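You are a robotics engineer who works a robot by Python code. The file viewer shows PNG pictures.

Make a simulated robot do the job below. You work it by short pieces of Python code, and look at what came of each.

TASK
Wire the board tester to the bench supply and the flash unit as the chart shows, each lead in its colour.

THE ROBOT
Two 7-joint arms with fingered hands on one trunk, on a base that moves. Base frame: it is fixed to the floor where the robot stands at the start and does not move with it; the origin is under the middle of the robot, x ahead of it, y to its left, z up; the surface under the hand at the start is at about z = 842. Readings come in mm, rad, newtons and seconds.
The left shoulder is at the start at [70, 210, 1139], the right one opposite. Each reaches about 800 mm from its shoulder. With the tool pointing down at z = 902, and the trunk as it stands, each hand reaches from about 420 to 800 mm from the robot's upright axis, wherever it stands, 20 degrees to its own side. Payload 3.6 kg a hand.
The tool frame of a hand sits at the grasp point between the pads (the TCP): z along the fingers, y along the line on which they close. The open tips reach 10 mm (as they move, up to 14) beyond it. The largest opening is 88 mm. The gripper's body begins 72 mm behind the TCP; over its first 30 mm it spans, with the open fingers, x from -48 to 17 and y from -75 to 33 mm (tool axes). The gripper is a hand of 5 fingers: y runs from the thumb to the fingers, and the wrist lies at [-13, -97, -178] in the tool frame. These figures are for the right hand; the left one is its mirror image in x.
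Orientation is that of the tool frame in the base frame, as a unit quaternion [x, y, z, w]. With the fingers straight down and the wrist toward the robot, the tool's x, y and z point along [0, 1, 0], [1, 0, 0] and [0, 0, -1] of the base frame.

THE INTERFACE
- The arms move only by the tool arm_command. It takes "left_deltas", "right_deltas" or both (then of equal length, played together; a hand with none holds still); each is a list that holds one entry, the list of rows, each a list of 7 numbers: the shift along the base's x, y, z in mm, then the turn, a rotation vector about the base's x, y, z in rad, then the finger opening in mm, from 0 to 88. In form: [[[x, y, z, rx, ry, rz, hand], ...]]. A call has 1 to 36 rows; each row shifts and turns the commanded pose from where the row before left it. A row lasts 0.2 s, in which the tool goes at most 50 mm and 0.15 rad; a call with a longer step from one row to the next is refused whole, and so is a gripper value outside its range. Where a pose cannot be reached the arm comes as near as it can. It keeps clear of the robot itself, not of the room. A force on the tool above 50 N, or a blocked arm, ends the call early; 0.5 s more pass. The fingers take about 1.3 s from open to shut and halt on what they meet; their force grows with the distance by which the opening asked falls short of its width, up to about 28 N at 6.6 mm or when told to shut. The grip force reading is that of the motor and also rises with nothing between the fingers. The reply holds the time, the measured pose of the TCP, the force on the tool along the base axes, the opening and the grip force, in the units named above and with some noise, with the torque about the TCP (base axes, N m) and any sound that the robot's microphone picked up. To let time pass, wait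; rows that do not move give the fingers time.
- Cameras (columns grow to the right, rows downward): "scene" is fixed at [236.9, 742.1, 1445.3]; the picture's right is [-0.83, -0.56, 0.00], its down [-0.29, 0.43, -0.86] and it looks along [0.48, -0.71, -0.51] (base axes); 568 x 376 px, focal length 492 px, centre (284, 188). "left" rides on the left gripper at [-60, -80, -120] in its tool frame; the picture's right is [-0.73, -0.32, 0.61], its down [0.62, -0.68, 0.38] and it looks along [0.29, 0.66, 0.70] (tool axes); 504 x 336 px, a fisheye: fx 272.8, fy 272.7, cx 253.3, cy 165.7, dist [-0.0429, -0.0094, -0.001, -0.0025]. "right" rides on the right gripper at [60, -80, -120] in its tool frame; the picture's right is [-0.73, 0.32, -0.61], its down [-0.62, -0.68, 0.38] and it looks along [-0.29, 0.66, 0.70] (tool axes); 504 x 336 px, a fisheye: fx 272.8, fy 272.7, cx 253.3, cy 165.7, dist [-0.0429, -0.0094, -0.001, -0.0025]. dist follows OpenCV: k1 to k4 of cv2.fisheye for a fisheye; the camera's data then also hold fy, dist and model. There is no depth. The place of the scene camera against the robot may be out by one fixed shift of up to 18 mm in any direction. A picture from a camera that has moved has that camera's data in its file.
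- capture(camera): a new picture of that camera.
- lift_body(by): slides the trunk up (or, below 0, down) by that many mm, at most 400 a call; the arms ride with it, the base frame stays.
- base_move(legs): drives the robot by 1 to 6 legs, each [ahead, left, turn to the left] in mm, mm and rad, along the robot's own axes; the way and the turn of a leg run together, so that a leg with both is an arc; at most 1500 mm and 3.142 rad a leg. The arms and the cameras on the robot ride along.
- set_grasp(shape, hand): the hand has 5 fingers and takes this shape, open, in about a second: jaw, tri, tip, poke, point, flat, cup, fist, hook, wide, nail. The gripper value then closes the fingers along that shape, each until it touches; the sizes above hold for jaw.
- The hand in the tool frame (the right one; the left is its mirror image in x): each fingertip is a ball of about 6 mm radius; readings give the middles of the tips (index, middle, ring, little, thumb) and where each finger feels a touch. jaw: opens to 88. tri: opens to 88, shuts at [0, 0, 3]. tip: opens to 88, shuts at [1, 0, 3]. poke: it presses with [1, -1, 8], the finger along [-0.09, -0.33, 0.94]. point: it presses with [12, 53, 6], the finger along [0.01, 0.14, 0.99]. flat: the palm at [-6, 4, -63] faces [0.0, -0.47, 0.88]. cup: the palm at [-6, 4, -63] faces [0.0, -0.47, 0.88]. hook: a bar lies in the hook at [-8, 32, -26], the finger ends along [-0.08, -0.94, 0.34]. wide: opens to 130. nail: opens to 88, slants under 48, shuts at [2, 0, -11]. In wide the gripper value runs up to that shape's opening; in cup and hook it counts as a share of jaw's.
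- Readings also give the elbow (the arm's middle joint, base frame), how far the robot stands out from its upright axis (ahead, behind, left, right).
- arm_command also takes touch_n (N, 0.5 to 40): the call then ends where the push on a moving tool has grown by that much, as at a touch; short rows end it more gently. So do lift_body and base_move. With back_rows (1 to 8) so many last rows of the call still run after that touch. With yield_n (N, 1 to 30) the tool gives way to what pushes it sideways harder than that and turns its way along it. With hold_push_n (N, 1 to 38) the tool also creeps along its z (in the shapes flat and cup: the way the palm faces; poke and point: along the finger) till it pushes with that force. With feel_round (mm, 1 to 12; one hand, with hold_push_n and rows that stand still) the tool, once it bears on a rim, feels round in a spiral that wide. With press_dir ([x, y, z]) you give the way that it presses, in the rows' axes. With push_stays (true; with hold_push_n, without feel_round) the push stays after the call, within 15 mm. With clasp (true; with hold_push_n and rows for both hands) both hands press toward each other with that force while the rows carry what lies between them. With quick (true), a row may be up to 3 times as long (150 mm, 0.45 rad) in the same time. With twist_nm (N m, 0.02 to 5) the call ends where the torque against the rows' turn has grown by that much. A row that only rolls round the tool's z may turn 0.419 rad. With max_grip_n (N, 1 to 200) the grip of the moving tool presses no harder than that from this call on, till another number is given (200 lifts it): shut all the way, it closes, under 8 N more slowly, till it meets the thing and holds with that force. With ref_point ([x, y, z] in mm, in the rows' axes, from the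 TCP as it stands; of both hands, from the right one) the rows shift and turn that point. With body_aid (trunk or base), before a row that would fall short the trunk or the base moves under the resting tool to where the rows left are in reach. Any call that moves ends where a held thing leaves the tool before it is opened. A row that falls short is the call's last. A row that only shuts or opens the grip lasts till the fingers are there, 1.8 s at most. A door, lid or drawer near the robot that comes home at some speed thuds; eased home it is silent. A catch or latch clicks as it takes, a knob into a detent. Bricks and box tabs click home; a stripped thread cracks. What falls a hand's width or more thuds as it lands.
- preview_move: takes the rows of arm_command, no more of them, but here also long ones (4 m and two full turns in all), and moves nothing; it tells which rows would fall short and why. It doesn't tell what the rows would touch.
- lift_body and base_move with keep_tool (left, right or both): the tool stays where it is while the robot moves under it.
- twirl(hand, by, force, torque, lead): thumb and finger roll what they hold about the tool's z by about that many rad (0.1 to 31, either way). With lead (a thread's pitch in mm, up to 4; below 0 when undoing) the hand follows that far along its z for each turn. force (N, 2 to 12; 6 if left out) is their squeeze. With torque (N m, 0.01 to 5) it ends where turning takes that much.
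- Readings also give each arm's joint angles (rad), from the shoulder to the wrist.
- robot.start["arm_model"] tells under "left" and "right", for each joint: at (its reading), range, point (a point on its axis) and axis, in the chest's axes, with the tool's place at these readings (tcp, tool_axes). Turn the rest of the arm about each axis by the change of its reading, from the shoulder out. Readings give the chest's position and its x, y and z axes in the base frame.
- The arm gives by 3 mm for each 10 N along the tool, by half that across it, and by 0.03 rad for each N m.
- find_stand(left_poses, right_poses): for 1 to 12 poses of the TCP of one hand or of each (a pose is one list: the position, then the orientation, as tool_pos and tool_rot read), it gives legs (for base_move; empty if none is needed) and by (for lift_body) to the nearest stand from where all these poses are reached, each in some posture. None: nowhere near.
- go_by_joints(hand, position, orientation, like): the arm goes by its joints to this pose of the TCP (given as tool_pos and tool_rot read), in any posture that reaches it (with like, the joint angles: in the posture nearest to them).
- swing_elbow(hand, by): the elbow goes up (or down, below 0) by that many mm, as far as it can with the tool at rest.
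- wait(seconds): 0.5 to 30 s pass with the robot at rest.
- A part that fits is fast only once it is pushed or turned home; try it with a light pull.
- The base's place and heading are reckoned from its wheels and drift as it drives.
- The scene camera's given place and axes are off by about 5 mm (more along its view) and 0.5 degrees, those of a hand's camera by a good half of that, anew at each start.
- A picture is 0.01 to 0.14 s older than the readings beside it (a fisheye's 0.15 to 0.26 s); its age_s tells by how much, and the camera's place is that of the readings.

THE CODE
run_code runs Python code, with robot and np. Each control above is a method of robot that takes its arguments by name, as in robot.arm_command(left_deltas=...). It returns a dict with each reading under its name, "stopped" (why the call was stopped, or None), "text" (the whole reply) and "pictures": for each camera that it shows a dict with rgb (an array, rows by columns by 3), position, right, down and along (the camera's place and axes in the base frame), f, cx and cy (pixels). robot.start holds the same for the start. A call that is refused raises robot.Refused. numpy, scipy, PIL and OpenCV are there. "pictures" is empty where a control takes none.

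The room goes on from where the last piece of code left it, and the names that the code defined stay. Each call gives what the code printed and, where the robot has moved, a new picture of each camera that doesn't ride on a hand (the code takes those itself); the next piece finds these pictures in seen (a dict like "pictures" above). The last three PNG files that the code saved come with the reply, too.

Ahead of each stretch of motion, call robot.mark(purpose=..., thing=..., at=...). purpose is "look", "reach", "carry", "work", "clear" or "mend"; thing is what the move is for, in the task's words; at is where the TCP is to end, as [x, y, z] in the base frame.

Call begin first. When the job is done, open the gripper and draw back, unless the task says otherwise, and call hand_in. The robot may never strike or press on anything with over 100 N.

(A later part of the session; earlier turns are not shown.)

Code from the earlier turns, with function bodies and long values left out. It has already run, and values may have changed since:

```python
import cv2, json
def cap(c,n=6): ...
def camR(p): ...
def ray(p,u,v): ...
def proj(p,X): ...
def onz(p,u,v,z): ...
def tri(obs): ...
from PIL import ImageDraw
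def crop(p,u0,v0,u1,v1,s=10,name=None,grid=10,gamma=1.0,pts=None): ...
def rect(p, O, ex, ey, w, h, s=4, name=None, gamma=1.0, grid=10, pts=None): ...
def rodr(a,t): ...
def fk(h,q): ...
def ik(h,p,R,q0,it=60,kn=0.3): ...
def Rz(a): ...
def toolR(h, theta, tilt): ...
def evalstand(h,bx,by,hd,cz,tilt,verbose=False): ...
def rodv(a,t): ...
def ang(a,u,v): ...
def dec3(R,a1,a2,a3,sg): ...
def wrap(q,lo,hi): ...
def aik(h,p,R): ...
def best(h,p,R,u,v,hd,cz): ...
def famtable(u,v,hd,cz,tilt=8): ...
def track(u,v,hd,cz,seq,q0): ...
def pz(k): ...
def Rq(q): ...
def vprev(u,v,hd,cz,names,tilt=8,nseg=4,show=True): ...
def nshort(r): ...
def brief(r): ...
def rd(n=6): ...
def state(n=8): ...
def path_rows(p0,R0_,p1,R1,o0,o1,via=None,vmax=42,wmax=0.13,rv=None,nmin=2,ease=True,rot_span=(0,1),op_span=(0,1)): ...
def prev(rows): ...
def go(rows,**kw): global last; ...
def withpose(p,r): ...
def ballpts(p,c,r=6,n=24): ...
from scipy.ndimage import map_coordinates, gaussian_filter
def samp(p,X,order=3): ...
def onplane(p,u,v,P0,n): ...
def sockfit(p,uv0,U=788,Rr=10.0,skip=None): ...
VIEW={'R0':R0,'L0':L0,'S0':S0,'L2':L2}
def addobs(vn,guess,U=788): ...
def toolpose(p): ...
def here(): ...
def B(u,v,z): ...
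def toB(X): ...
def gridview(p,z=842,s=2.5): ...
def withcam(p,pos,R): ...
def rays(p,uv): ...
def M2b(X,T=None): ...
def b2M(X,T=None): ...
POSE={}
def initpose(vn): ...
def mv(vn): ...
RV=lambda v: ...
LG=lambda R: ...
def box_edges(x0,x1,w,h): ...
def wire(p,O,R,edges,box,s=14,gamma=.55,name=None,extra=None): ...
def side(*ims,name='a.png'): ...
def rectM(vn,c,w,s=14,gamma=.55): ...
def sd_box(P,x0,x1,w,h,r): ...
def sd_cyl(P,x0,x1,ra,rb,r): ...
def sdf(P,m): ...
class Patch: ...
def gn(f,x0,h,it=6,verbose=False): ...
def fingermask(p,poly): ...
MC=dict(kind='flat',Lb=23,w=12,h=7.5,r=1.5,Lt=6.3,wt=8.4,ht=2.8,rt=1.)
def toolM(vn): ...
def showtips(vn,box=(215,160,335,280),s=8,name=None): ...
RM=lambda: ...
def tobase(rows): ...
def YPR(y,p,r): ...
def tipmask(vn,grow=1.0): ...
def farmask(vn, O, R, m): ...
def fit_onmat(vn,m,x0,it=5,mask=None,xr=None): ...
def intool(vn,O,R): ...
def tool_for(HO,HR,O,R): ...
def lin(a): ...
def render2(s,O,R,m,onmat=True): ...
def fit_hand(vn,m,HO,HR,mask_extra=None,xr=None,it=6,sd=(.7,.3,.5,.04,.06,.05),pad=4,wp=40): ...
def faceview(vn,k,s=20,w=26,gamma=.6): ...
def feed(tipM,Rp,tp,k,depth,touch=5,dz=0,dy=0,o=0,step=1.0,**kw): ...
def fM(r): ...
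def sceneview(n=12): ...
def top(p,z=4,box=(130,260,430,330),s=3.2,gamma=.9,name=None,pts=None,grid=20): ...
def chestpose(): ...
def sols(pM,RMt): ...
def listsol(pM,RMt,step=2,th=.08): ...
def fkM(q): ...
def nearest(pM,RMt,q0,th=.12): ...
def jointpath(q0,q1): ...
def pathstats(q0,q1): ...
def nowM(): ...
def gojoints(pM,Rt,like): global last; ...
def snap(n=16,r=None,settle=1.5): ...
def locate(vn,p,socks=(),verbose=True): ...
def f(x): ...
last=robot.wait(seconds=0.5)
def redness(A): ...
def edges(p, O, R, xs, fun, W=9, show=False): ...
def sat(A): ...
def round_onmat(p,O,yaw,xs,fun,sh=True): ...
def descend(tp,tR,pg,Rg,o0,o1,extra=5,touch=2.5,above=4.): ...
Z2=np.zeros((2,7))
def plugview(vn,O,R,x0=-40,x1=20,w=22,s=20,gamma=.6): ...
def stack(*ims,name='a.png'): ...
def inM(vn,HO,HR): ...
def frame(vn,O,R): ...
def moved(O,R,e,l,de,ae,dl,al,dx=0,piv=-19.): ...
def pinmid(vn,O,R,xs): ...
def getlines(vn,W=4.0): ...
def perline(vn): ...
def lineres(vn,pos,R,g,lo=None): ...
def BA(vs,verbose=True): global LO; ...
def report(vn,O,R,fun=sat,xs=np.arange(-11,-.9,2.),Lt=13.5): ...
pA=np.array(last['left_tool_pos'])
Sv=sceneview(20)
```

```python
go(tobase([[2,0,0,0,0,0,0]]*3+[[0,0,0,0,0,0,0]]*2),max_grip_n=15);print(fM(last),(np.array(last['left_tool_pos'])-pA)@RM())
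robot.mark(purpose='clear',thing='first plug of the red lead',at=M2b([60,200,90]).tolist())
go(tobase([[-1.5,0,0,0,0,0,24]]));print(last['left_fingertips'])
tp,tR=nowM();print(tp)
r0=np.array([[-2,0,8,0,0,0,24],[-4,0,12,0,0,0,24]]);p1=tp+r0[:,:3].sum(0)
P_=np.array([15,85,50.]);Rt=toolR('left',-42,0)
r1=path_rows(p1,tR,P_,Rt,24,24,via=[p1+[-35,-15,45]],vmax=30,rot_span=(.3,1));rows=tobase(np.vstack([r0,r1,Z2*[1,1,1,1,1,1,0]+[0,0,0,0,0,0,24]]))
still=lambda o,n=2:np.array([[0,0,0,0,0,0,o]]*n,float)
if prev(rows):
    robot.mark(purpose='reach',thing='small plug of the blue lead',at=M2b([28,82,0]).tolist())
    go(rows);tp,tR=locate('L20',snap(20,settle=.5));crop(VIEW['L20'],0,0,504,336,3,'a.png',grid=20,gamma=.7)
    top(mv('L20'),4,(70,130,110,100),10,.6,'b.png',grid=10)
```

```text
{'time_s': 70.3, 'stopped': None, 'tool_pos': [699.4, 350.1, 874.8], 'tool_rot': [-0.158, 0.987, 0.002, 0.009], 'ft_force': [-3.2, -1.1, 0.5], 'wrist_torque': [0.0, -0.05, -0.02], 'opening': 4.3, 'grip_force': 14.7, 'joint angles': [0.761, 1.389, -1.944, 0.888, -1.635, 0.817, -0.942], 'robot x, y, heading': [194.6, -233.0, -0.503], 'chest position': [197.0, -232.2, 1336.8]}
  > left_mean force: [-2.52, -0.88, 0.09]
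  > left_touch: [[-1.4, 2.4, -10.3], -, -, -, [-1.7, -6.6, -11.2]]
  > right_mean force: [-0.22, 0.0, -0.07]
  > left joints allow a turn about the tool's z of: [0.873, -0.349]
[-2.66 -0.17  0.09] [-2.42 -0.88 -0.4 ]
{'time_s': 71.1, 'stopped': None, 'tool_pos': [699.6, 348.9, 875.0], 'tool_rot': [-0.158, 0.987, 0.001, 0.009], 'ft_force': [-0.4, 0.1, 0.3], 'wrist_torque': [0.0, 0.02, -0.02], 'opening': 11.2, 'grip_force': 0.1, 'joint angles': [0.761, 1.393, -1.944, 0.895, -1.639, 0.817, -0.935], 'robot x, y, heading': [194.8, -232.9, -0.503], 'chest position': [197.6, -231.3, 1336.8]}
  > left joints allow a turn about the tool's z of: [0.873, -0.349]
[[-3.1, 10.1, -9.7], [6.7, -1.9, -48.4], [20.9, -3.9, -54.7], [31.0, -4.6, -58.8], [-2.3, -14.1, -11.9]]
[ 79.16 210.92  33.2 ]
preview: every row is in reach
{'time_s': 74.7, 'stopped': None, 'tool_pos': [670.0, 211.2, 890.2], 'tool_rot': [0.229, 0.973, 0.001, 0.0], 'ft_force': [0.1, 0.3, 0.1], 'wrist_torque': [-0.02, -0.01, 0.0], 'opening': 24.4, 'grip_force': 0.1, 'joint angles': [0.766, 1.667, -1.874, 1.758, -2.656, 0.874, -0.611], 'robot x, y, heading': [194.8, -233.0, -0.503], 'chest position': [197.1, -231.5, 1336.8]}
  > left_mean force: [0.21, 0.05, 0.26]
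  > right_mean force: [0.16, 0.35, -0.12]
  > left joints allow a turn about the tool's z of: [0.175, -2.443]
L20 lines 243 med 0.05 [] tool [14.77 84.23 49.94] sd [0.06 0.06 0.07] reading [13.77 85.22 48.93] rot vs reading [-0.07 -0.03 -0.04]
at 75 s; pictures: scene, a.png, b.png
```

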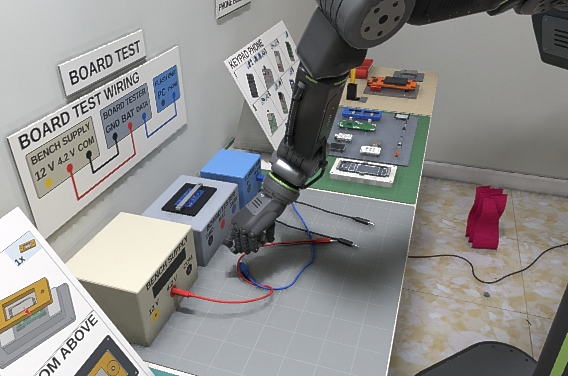

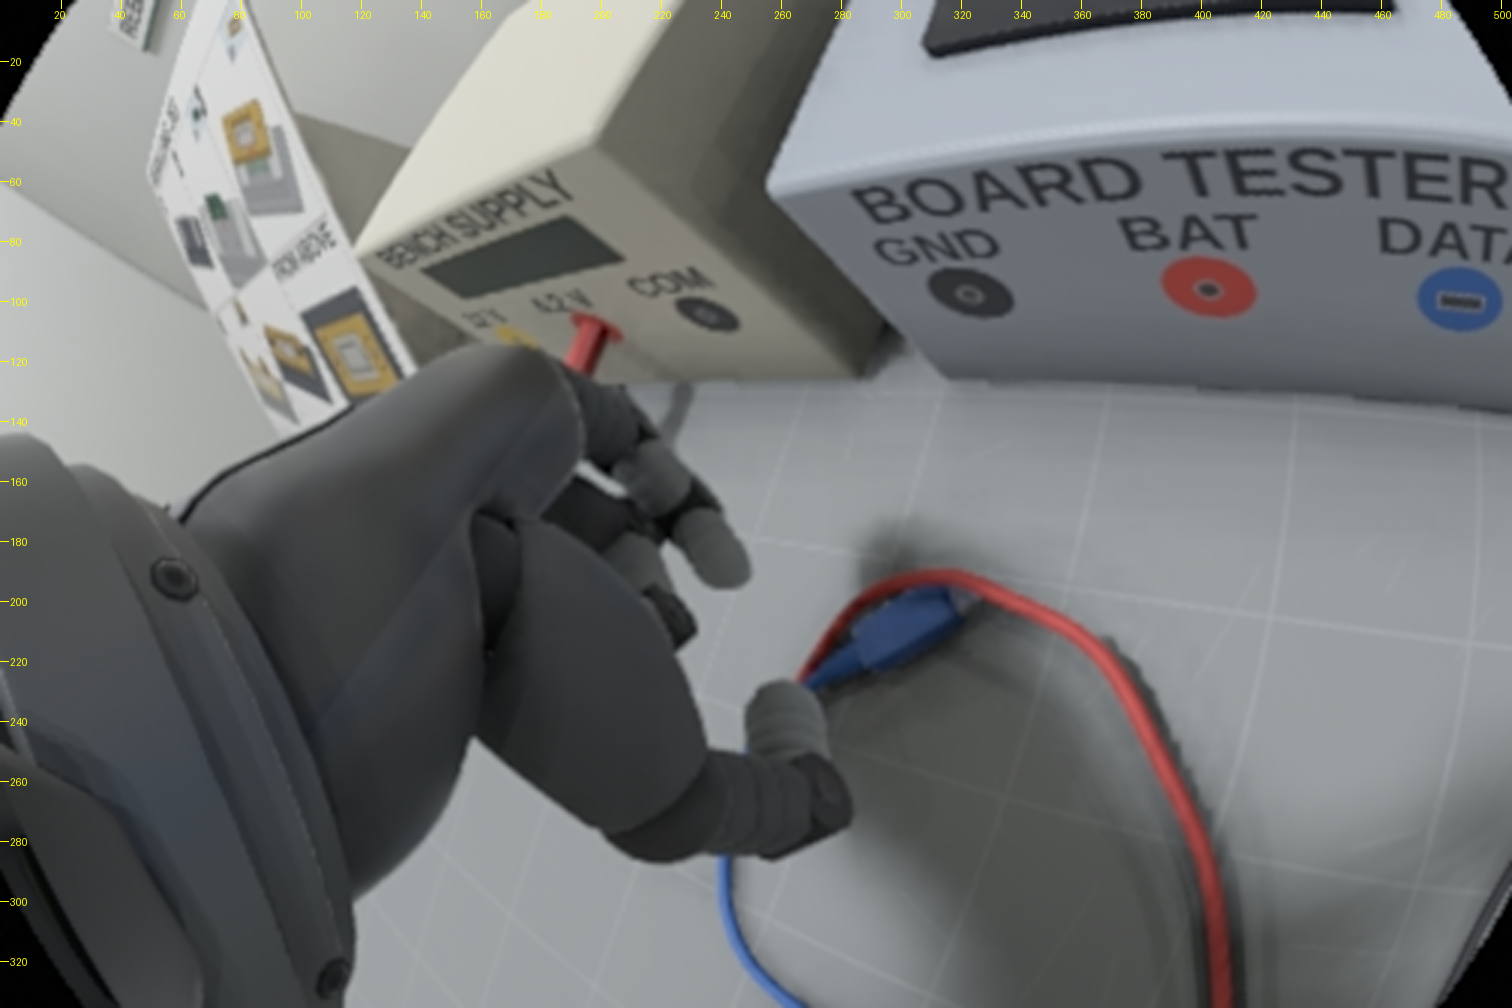

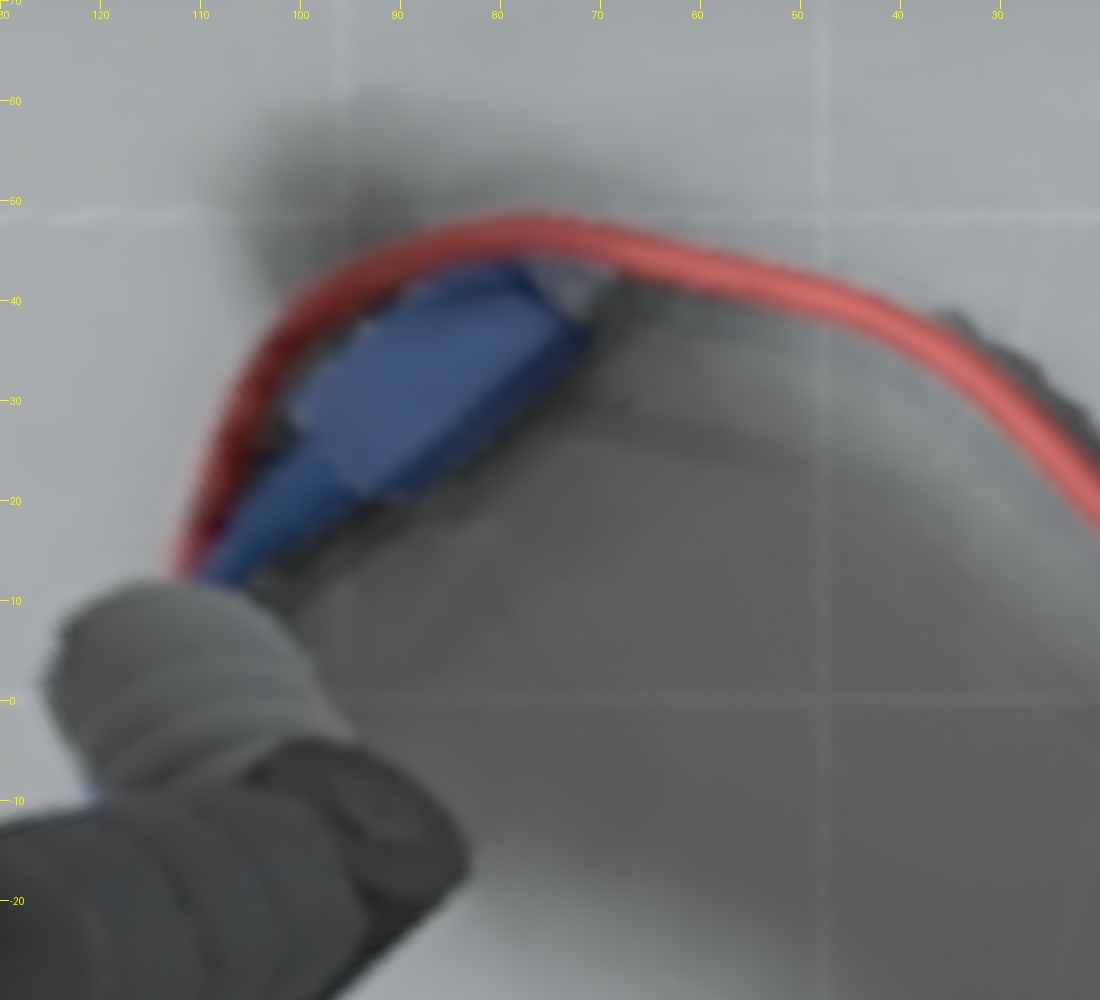

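```python
S20=sceneview(20)
def trace(p,fun,P0,z):
    # centre line of a coloured cord near the polyline P0 (pixels of rays)
    out=[]
    for a,b in zip(P0[:-1],P0[1:]):
        a=np.r_[a,z];b=np.r_[b,z];t=(b-a)/np.linalg.norm(b-a);n=np.array([-t[1],t[0],0]);off=np.arange(-9,9,.1)
        for s in np.arange(0,1,.25):
            c=a+(b-a)*s;F=gaussian_filter(fun(samp(p,c+off[:,None]*n)),8);out.append(c+off[F.argmax()]*n)
    return np.array(out)
P0=np.array([(15,111),(35,103),(44,90),(47,76),(43,58),(37,40),(25,26),(5,12),(-20,-4)],float)
Th=trace(mv('L20'),sat,P0,4.)
for X in Th[::2]:
    d=X-POSE['L20'][0];zs=np.arange(0,14,.25);C=POSE['L20'][0]+d*((zs-POSE['L20'][0][2])/d[2])[:,None];F=gaussian_filter(sat(samp(S20,C)),4);print(C[F.argmax()].round(1),'%.2f'%F.max(),end=' | ')
mk=sat(VIEW['L20']['rgb'])>.1;mk=cv2.dilate(mk.astype(np.uint8),np.ones((3,3),np.uint8))>0
def fit_onmat(vn,m,x0,it=7,mask=None,xr=None,pad=3):
    hz=m.get('h',m['w'])/2;O=np.array([x0[0],x0[1],hz]);R=Rz(x0[2])
    q=Patch(mv(vn),O,R,m,mask=mask,xr=xr,sig=.7,pad=pad)
    x,e=gn(lambda x:q.render(np.array([x[0],x[1],hz]),Rz(x[2]),m,onmat=False),x0,[.25,.25,.015],it=it)
    print('on mat',x[:2],np.degrees(x[2]),'rms %.2f'%e);return np.array([x[0],x[1],hz]),Rz(x[2]),q
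OC,RCp,q=fit_onmat('L20',MC,[39,76,np.radians(-52)],mask=mk)
side(q.show(10),top(S20,4,(70,130,110,100),7,.7,grid=10));print(toolM('L4')[0],toolM('L14')[0],toolM('L15')[0])
```

```text
[ 15. 111.   4.] 0.50 | [ 24.9 106.4   5. ] 0.46 | [ 33.7 100.3   7. ] 0.45 | [39.  93.9  8.2] 0.48 | [42.3 86.4  9.5] 0.44 | [44.4 79.3 10.2] 0.35 | [44.4 71.1 13. ] 0.40 | [42.6 62.1 13.8] 0.39 | [40.5 54.  13.2] 0.35 | [39.7 47.5  7.5] 0.02 | [35.5 37.  12.5] -0.01 | [31.3 30.7  8.8] -0.02 | [24.4 22.7 13.8] 0.00 | [16.  15.5 10.5] 0.41 | [7.3 7.6 8.2] 0.44 | [-4.  -1.5  7. ] 0.39 | on mat [40.11 75.83] -51.05635811440575 rms 3.98
[-22.02  28.18  11.36] [-131.98  125.12   -3.04] [-131.57  124.59   -4.12]
at 75 s; pictures: a.png
```

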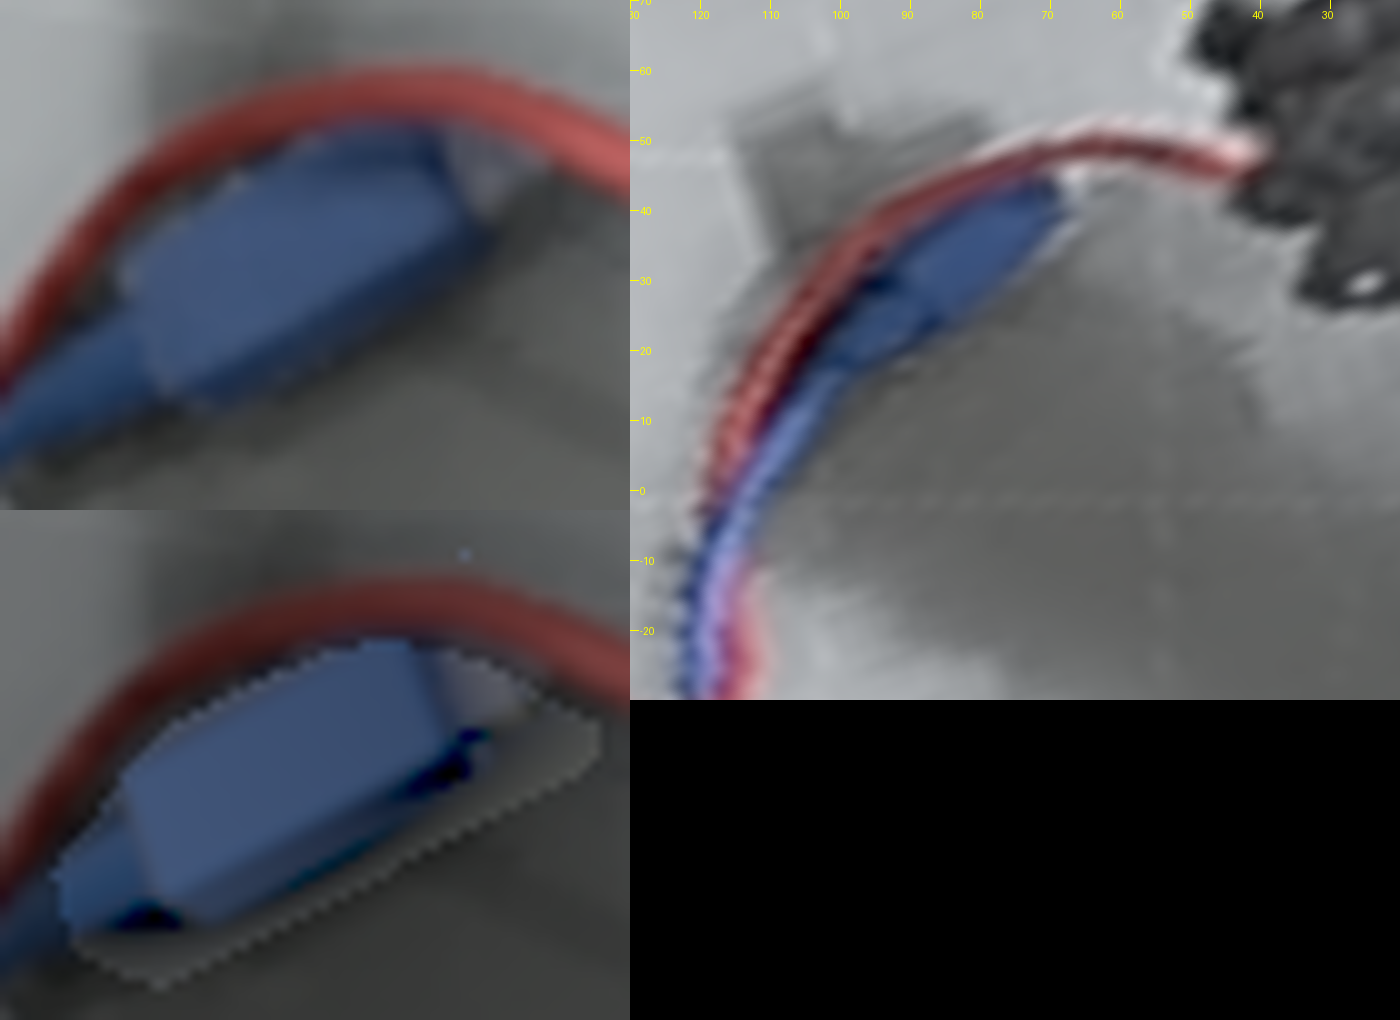

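```python
from scipy.interpolate import CubicSpline
tp,tR=toolM('L20');yw=np.radians(-51);ex=Rz(yw)[:,0];ey=Rz(yw)[:,1]
Rr=RV(ex*np.radians(-3))@toolR('left',-51,0);print('index z',(Rr@[-1.5,31,2.6])[2],'thumb z',(Rr@[0,-31,1.5])[2])
I=np.array([(30,55),(54,58),(73,72),(75,92),(61,108)],float);s_=np.r_[0,np.cumsum(np.linalg.norm(np.diff(I,axis=0),axis=1))]
Ic=CubicSpline(s_,I)(np.linspace(0,s_[-1],11));Tc=np.c_[Ic,np.full(len(Ic),11.6)]-(31*ey+1.5*ex)
r1=path_rows(tp,tR,Tc[0],Rr,24,50,via=[np.r_[Tc[0][:2],50],np.r_[Tc[0][:2],45]],vmax=12,op_span=(0,.25),rot_span=(0,.5))
r2=np.c_[np.diff(Tc,axis=0),np.zeros((10,3)),np.full(10,50)]
Rg=toolR('left',-51,0);ph=np.r_[OC[:2],14.]-18.3*ex
r3=path_rows(Tc[-1],Rr,ph,Rg,50,21,via=[Tc[-1]+[0,0,5]],vmax=4,op_span=(0,.6),nmin=4)
rows=tobase(np.vstack([r1,r2,r3,still(21,3)]));print(len(rows),Tc[[0,-1]],ph)
if prev(rows):
    robot.mark(purpose='work',thing='red cord, pushed off the small blue plug',at=M2b(ph).tolist())
    go(rows);print(last['left_fingertips']);tp,tR=locate('L21',snap(20,settle=.5));crop(VIEW['L21'],180,90,440,336,5,'a.png',grid=20,gamma=.6)
    S21=sceneview(20);top(S21,name='b.png',box=(130,260,400,330),s=3)
```

```text
index z -4.218851433893151 thumb z 0.12447034139939822
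26 [[ 4.96 36.66 11.6 ]
 [35.96 89.66 11.6 ]] [28.6  90.06 14.  ]
preview: every row is in reach
{'time_s': 80.4, 'stopped': None, 'tool_pos': [681.6, 219.5, 854.1], 'tool_rot': [0.306, 0.952, -0.002, -0.001], 'ft_force': [0.4, -0.7, -0.3], 'wrist_torque': [-0.01, -0.02, 0.0], 'opening': 20.6, 'grip_force': 0.0, 'joint angles': [0.667, 1.564, -1.878, 1.595, -2.808, 0.716, -0.565], 'robot x, y, heading': [194.8, -233.0, -0.503], 'chest position': [197.2, -231.5, 1336.8]}
  > left_mean force: [0.14, 0.07, -0.17]
  > right_mean force: [-0.13, -0.05, -0.06]
  > left joints allow a turn about the tool's z of: [0.0, -2.094]
[[-2.4, 15.6, -9.8], [6.8, -2.9, -40.0], [21.2, -5.8, -47.3], [31.0, -6.3, -51.7], [-0.8, -15.6, -12.0]]
L21 lines 139 med 0.06 [] tool [28.5  89.45 13.73] sd [0.04 0.04 0.09] reading [27.17 90.12 12.83] rot vs reading [ 0.04 -0.04 -0.02]
at 80 s; pictures: scene, a.png, b.png
```

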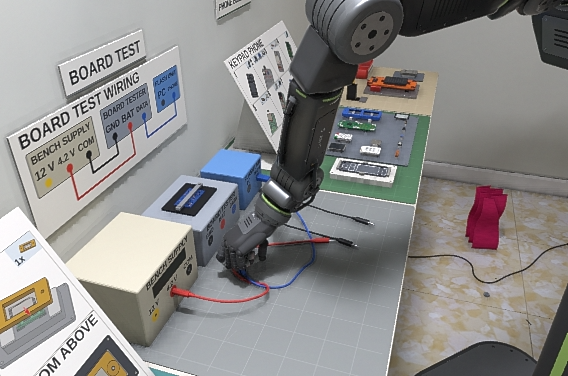

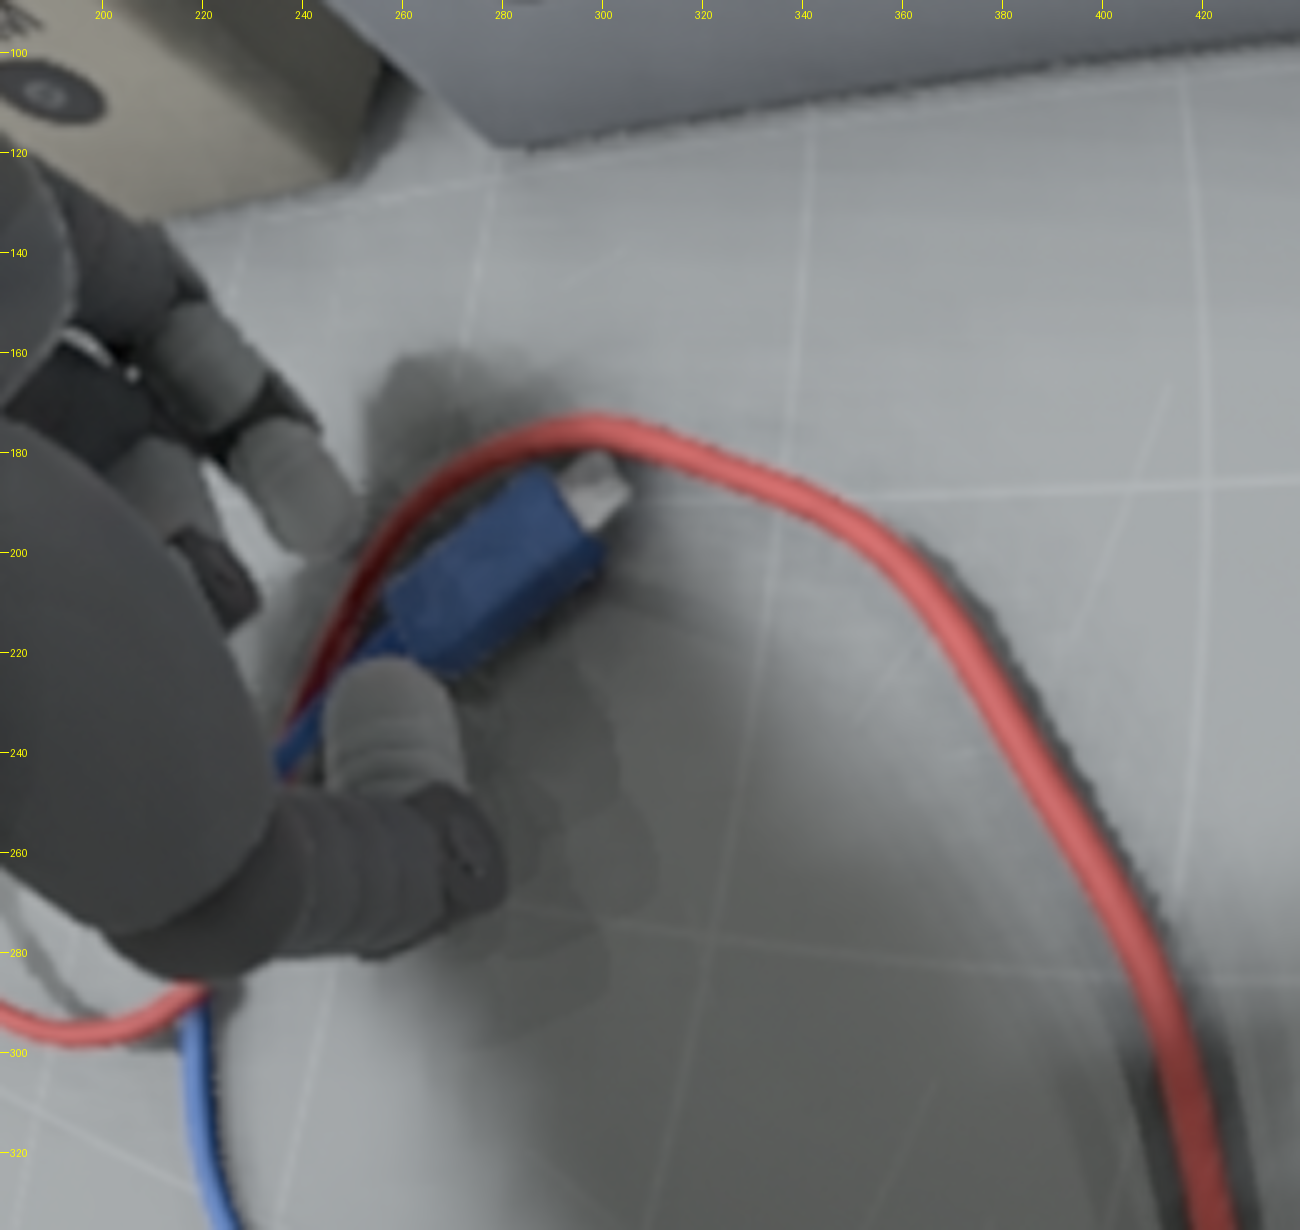

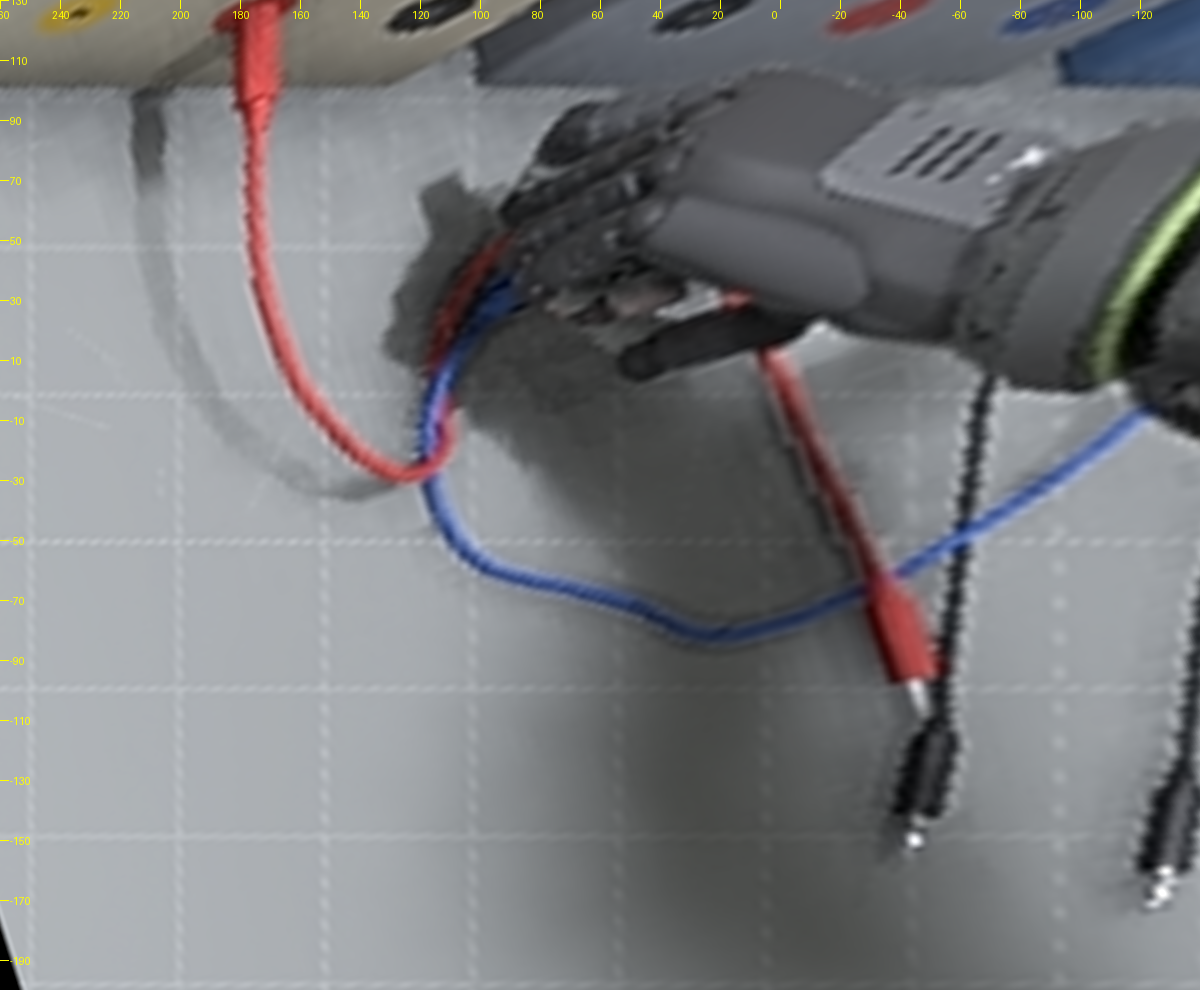

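```python
mk=cv2.dilate((sat(VIEW['L21']['rgb'])>.1).astype(np.uint8),np.ones((5,5),np.uint8))>0
mk|=fingermask(VIEW['L21'],[[(240,219),(268,219),(275,240),(240,245)]])
OC,RCp,q=fit_onmat('L21',MC,[43,77,np.radians(-48)],mask=mk)
print(intool('L21',OC,RCp))
def planview(p,O,R,z,x0=-50,x1=20,y1=30,y0=-20,s=14,gamma=.6,pts=None):
    im=rect(p,np.r_[O[:2],z]+R[:,0]*x0+R[:,1]*y1,R[:,0],-R[:,1],x1-x0,y1-y0,s,gamma=gamma,grid=0,pts=pts);d=ImageDraw.Draw(im)
    for x in range(x0,x1,5): d.line([(x-x0)*s,0,(x-x0)*s,10],fill='yellow');d.text(((x-x0)*s-4,10),str(x),fill='yellow')
    for y in range(y0,y1,5): d.line([0,(y1-y)*s,10,(y1-y)*s],fill='yellow');d.text((12,(y1-y)*s-5),str(y),fill='yellow')
    return im
side(planview(mv('L21'),OC,RCp,7.,s=12),planview(S21,OC,RCp,7.,s=12));q.show(10).save('b.png')
off=np.arange(3,25,.1)
for x in (-34,-30,-26,-22,-18,-14,-10,-5):
    row=[]
    for z in (2,5,8,11):
        X=np.r_[OC[:2],z]+RCp[:,0]*x+off[:,None]*RCp[:,1];row.append('%d:%.1f/%.1f'%(z,*[off[gaussian_filter(sat(samp(p,X)),8).argmax()] for p in(mv('L21'),S21)]))
    print(x,row)
```

```text
on mat [44.03 77.38] -49.000514139755865 rms 6.20
(array([-19.15,   4.56,   9.75]), array([[-1.  ,  0.04,  0.  ],
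       [ 0.04,  1.  , -0.  ],
       [-0.  , -0.  , -1.  ]]))
-34 ['2:9.0/6.8', '5:5.8/9.2', '8:3.0/11.3', '11:3.0/13.3']
-30 ['2:11.3/8.5', '5:8.1/10.8', '8:5.1/12.6', '11:3.0/14.4']
-26 ['2:13.6/10.1', '5:10.6/11.9', '8:7.5/13.6', '11:4.0/14.8']
-22 ['2:15.6/11.2', '5:12.8/12.8', '8:9.8/14.1', '11:6.6/15.2']
-18 ['2:17.0/11.9', '5:14.3/13.4', '8:11.5/14.3', '11:8.7/15.6']
-14 ['2:17.6/12.6', '5:15.2/13.4', '8:12.6/14.7', '11:10.0/15.8']
-10 ['2:17.7/12.6', '5:15.3/13.8', '8:12.9/14.9', '11:10.6/15.4']
-5 ['2:17.0/12.9', '5:14.9/13.8', '8:12.6/14.5', '11:10.5/15.0']
at 80 s; pictures: a.png, b.png
```

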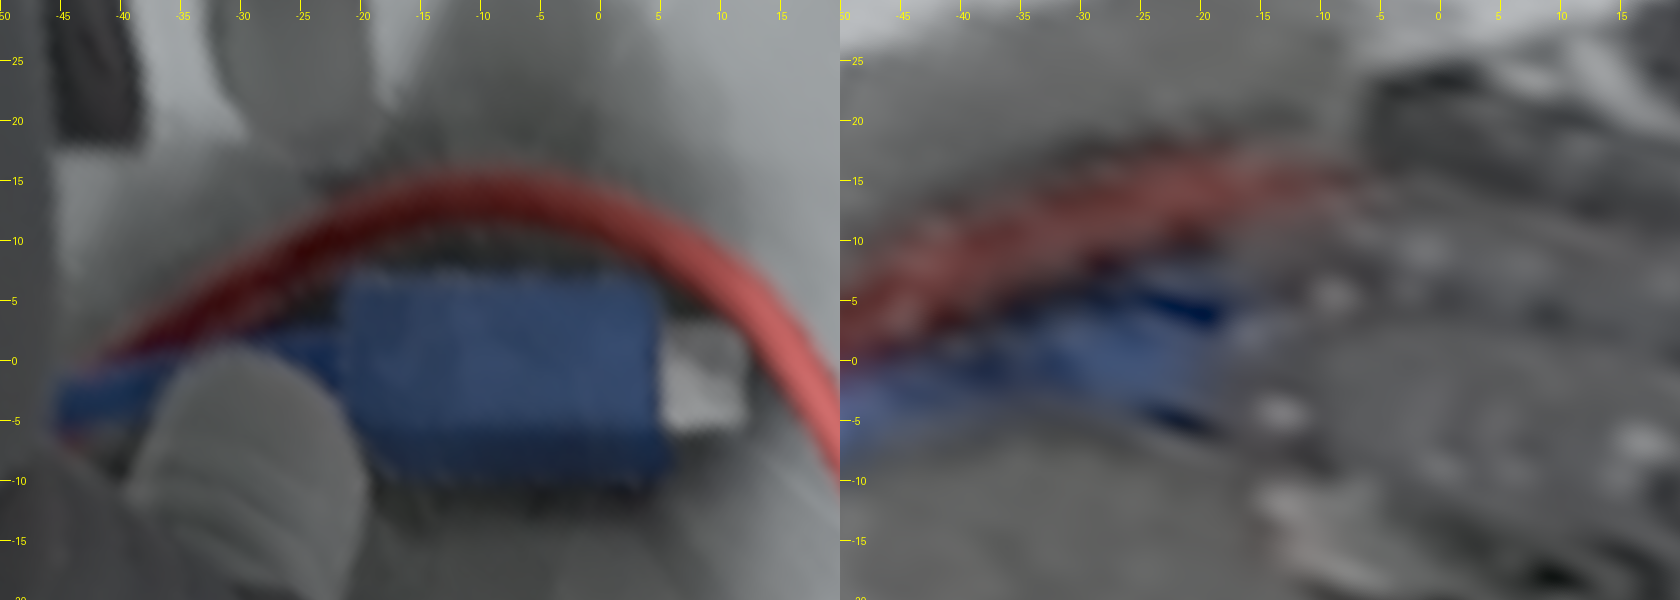

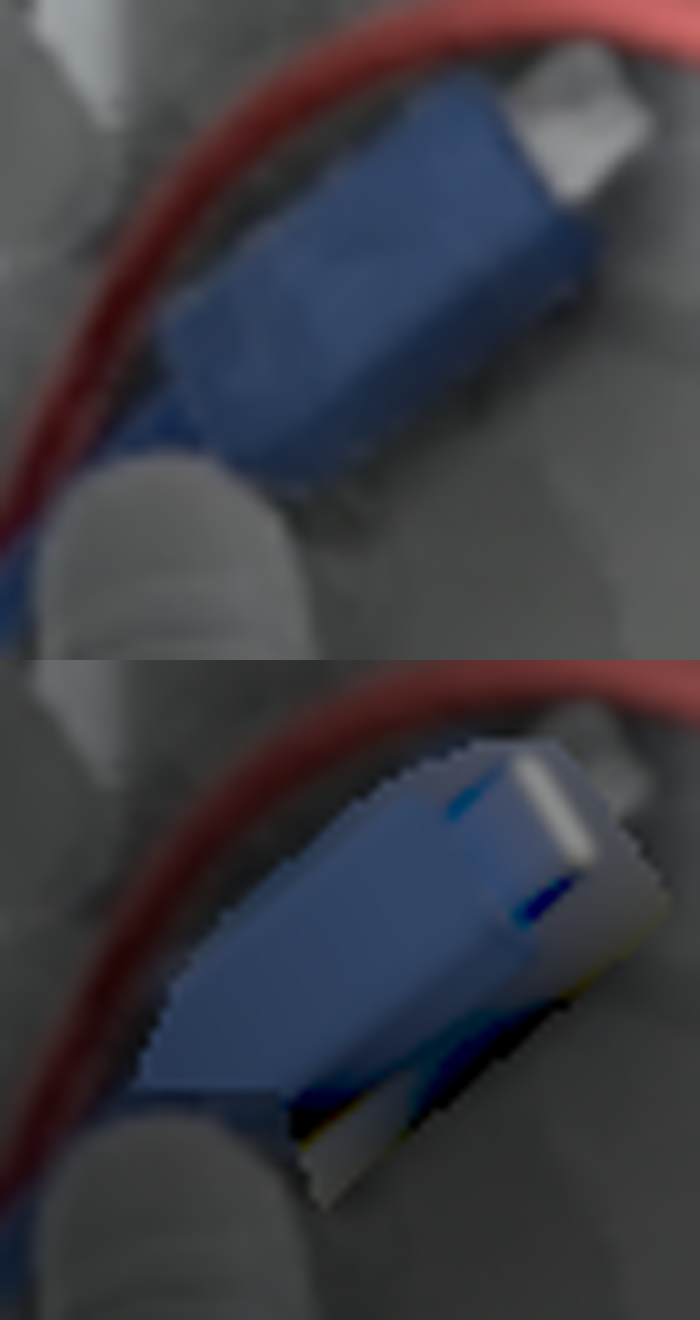

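```python
OC,RCp,q=fit_onmat('L21',MC,[47.1,73.8,np.radians(-49)],mask=mk);q.show(10).save('b.png')
tp,tR=toolM('L21');ex,ey=RCp[:,0],RCp[:,1];yC=np.degrees(np.arctan2(ex[1],ex[0]))
Ix=onz(mv('L21'),241.3,189.8,tp[2]+10.3);Tx=onz(mv('L21'),257.3,232.3,tp[2]+12);print('index',tR.T@(Ix-tp),'thumb',tR.T@(Tx-tp))
iy=(tR.T@(Ix-tp))[1];Rg=toolR('left',yC,0)
pe=np.r_[OC[:2],0]-20*ex+(11.6-iy)*ey;print(pe,pe-tp)
d=pe+[0,0,9]-tp;dr=LG(Rg@tR.T)
rows=[[*(d*.55),*(dr*.55),21],[*(d*.45),*(dr*.45),21],[0,0,-3,0,0,0,21],[0,0,-3,0,0,0,21],[*(-.7*ey+[0,0,-2]),0,0,0,21]]+[[*(-.5*ey+[0,0,-.9]),0,0,0,21]]*4+[[0,0,-.8,0,0,0,21]]*5
rows=tobase(rows)
if abs(np.array(OC[:2])-[47.1,73.8]).max()<1.2 and abs(yC+49)<2.5 and prev(rows):
    robot.mark(purpose='reach',thing='small plug of the blue lead',at=M2b(pe+[0,0,-3]).tolist())
    go(rows,touch_n=2.5);print(last['left_fingertips']);tp,tR=locate('L22',snap(16,settle=0));side(crop(VIEW['L22'],200,150,320,290,7,gamma=.5),showtips('L22',(200,150,320,290),7))
```

```text
on mat [47.81 74.16] -47.52189742914425 rms 4.54
index [ -1.91  15.08 -10.35] thumb [ -1.99 -15.67 -11.95]
[31.74 86.56  0.  ] [  3.23  -2.89 -13.73]
preview: every row is in reach
{'time_s': 82.9, 'stopped': "stopped in row 10 (left hand): the force on the tool changed by as much as was asked; the commanded pose now lies on the row's line, as far along as the tool got", 'tool_pos': [685.6, 216.3, 840.8], 'tool_rot': [0.276, 0.961, 0.002, 0.002], 'ft_force': [0.6, 0.6, 1.3], 'wrist_torque': [-0.01, -0.02, 0.0], 'opening': 21.4, 'grip_force': 0.0, 'joint angles': [0.656, 1.504, -1.873, 1.546, -2.759, 0.745, -0.532], 'robot x, y, heading': [194.8, -232.9, -0.503], 'chest position': [197.2, -231.5, 1336.8]}
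  > left joints allow a turn about the tool's z of: [0.0, -1.92]
  > stopped in row 10 (left hand): the force on the tool changed by as much as was asked; the commanded pose now lies on the row's line, as far along as the tool got
[[-1.8, 17.1, -10.0], [6.8, -2.9, -40.0], [21.2, -5.8, -47.3], [31.0, -6.3, -51.7], [-0.6, -16.9, -11.1]]
L22 lines 100 med 0.06 [] tool [30.69 85.62 -0.4 ] sd [0.04 0.05 0.1 ] reading [30.17 85.97 -0.47] rot vs reading [ 0.01  0.08 -0.05]
at 83 s; pictures: scene, b.png, a.png
```

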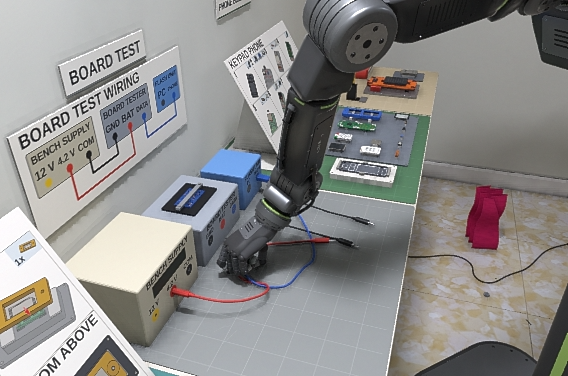

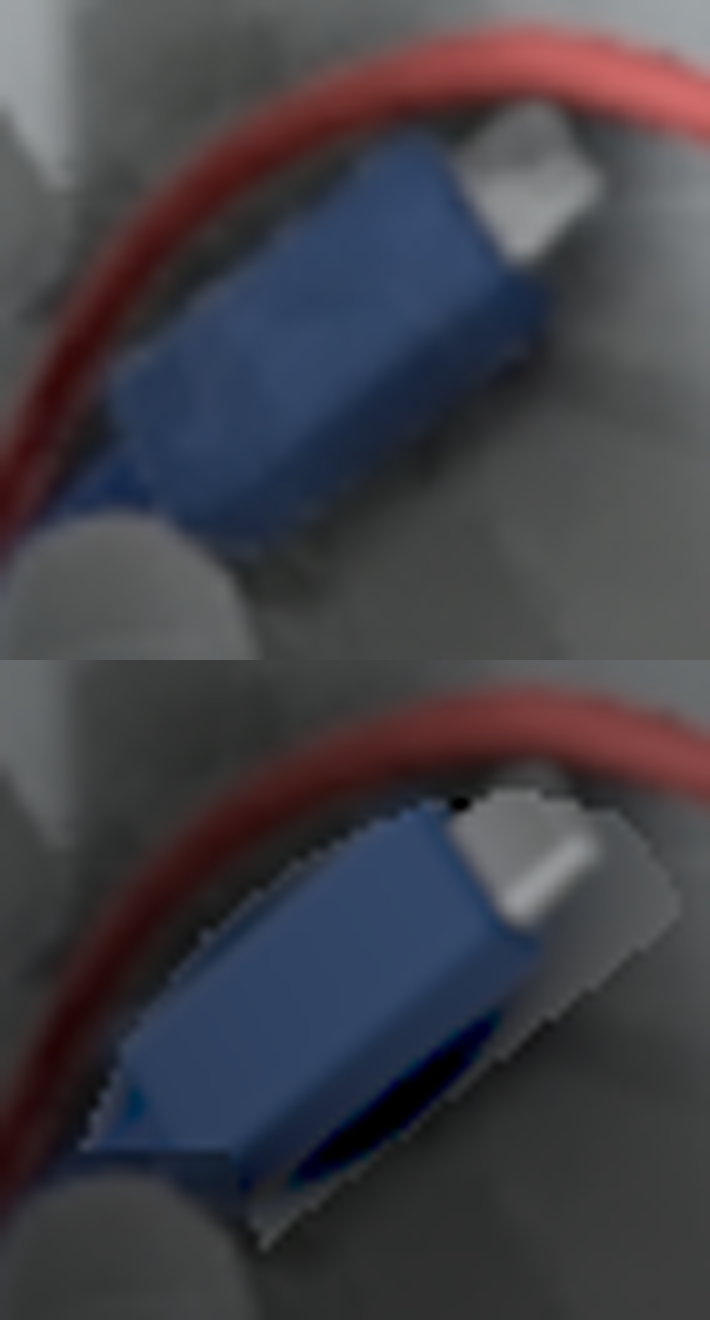

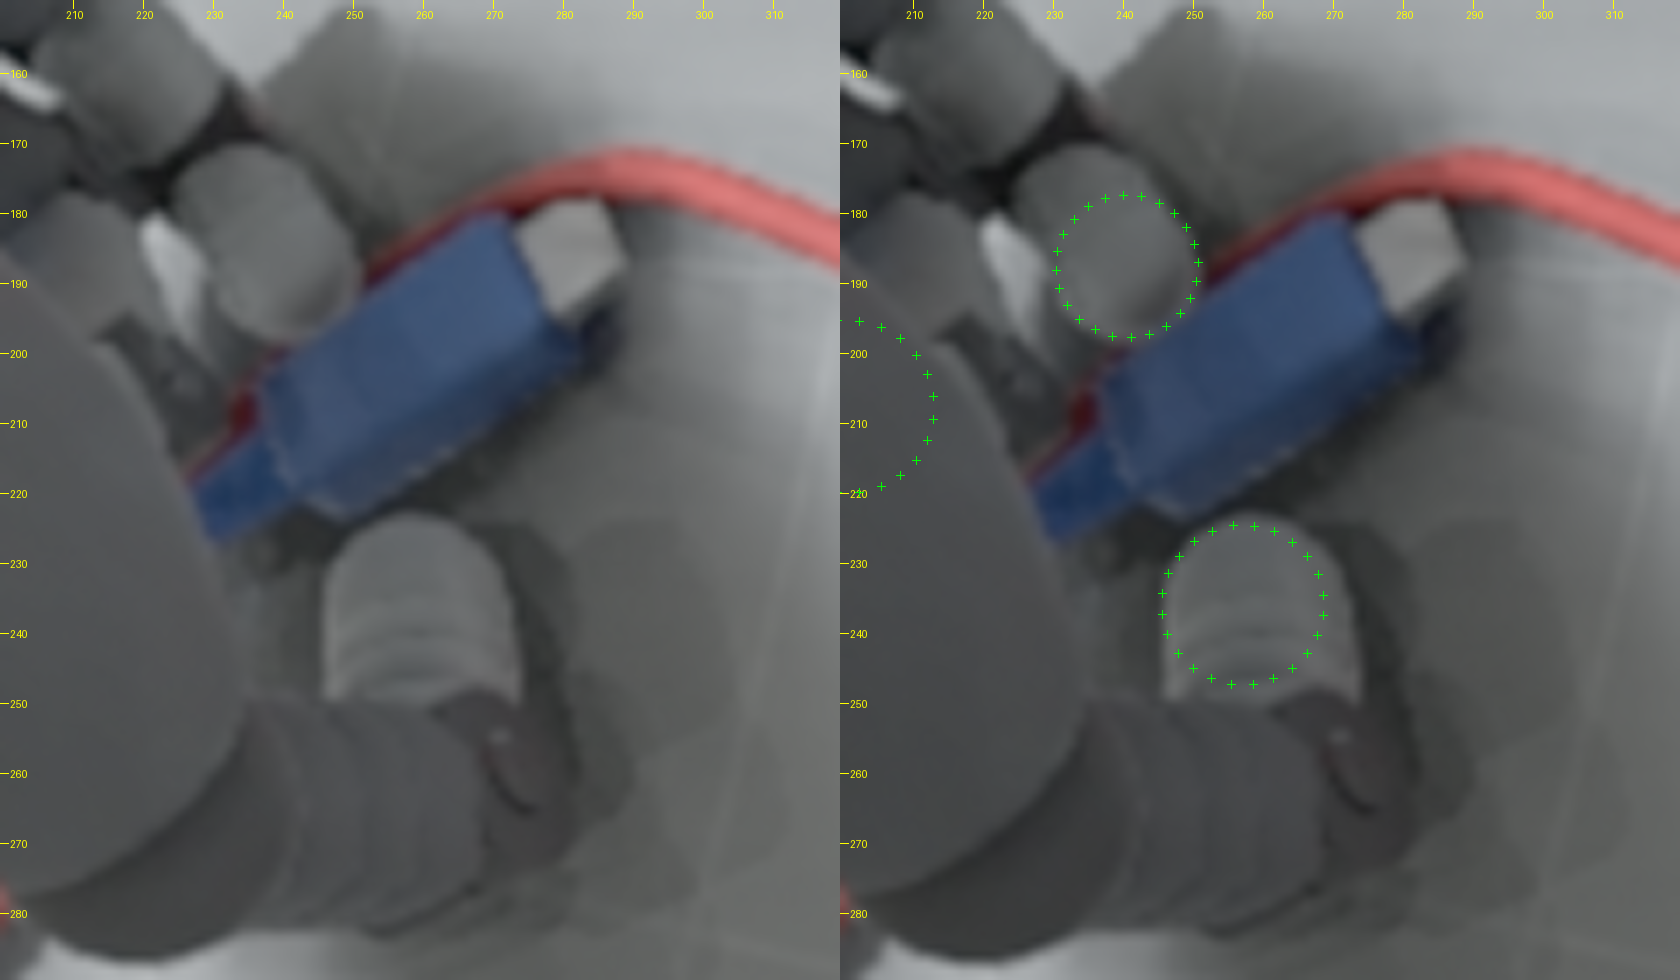

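```python
rows=[[*(-1*ey+[0,0,.7]),0,0,0,21],[*(-2*ey),0,0,0,21],[*(-2*ey+[0,0,-.4]),0,0,0,21],[*(-2*ey+[0,0,-.9]),0,0,0,21],[*(-.5*ey+[0,0,-.9]),0,0,0,21]]+[[0,0,-.8,0,0,0,21]]*6
go(tobase(rows),touch_n=3);print(last['left_fingertips']);tp,tR=locate('L23',snap(16,settle=0));side(crop(VIEW['L23'],200,150,320,290,7,gamma=.5),planview(mv('L23'),OC,RCp,8,s=12))
```

```text
{'time_s': 84.6, 'stopped': "stopped in row 6 (left hand): the force on the tool changed by as much as was asked; the commanded pose now lies on the row's line, as far along as the tool got", 'tool_pos': [681.1, 209.7, 840.9], 'tool_rot': [0.276, 0.961, 0.002, 0.002], 'ft_force': [1.6, 1.0, 1.1], 'wrist_torque': [-0.01, 0.0, -0.01], 'opening': 20.8, 'grip_force': 0.1, 'joint angles': [0.651, 1.508, -1.871, 1.576, -2.772, 0.77, -0.517], 'robot x, y, heading': [194.8, -233.0, -0.503], 'chest position': [197.2, -231.5, 1336.8]}
  > left joints allow a turn about the tool's z of: [0.0, -2.094]
  > stopped in row 6 (left hand): the force on the tool changed by as much as was asked; the commanded pose now lies on the row's line, as far along as the tool got
[[-1.8, 17.1, -10.0], [6.8, -2.9, -40.0], [21.2, -5.8, -47.3], [31.0, -6.3, -51.7], [-0.6, -16.9, -11.1]]
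L23 lines 122 med 0.08 [] tool [24.26 80.83 -0.34] sd [0.04 0.04 0.07] reading [24.07 80.81 -0.37] rot vs reading [ 0.09  0.05 -0.03]
at 85 s; pictures: scene, a.png
```

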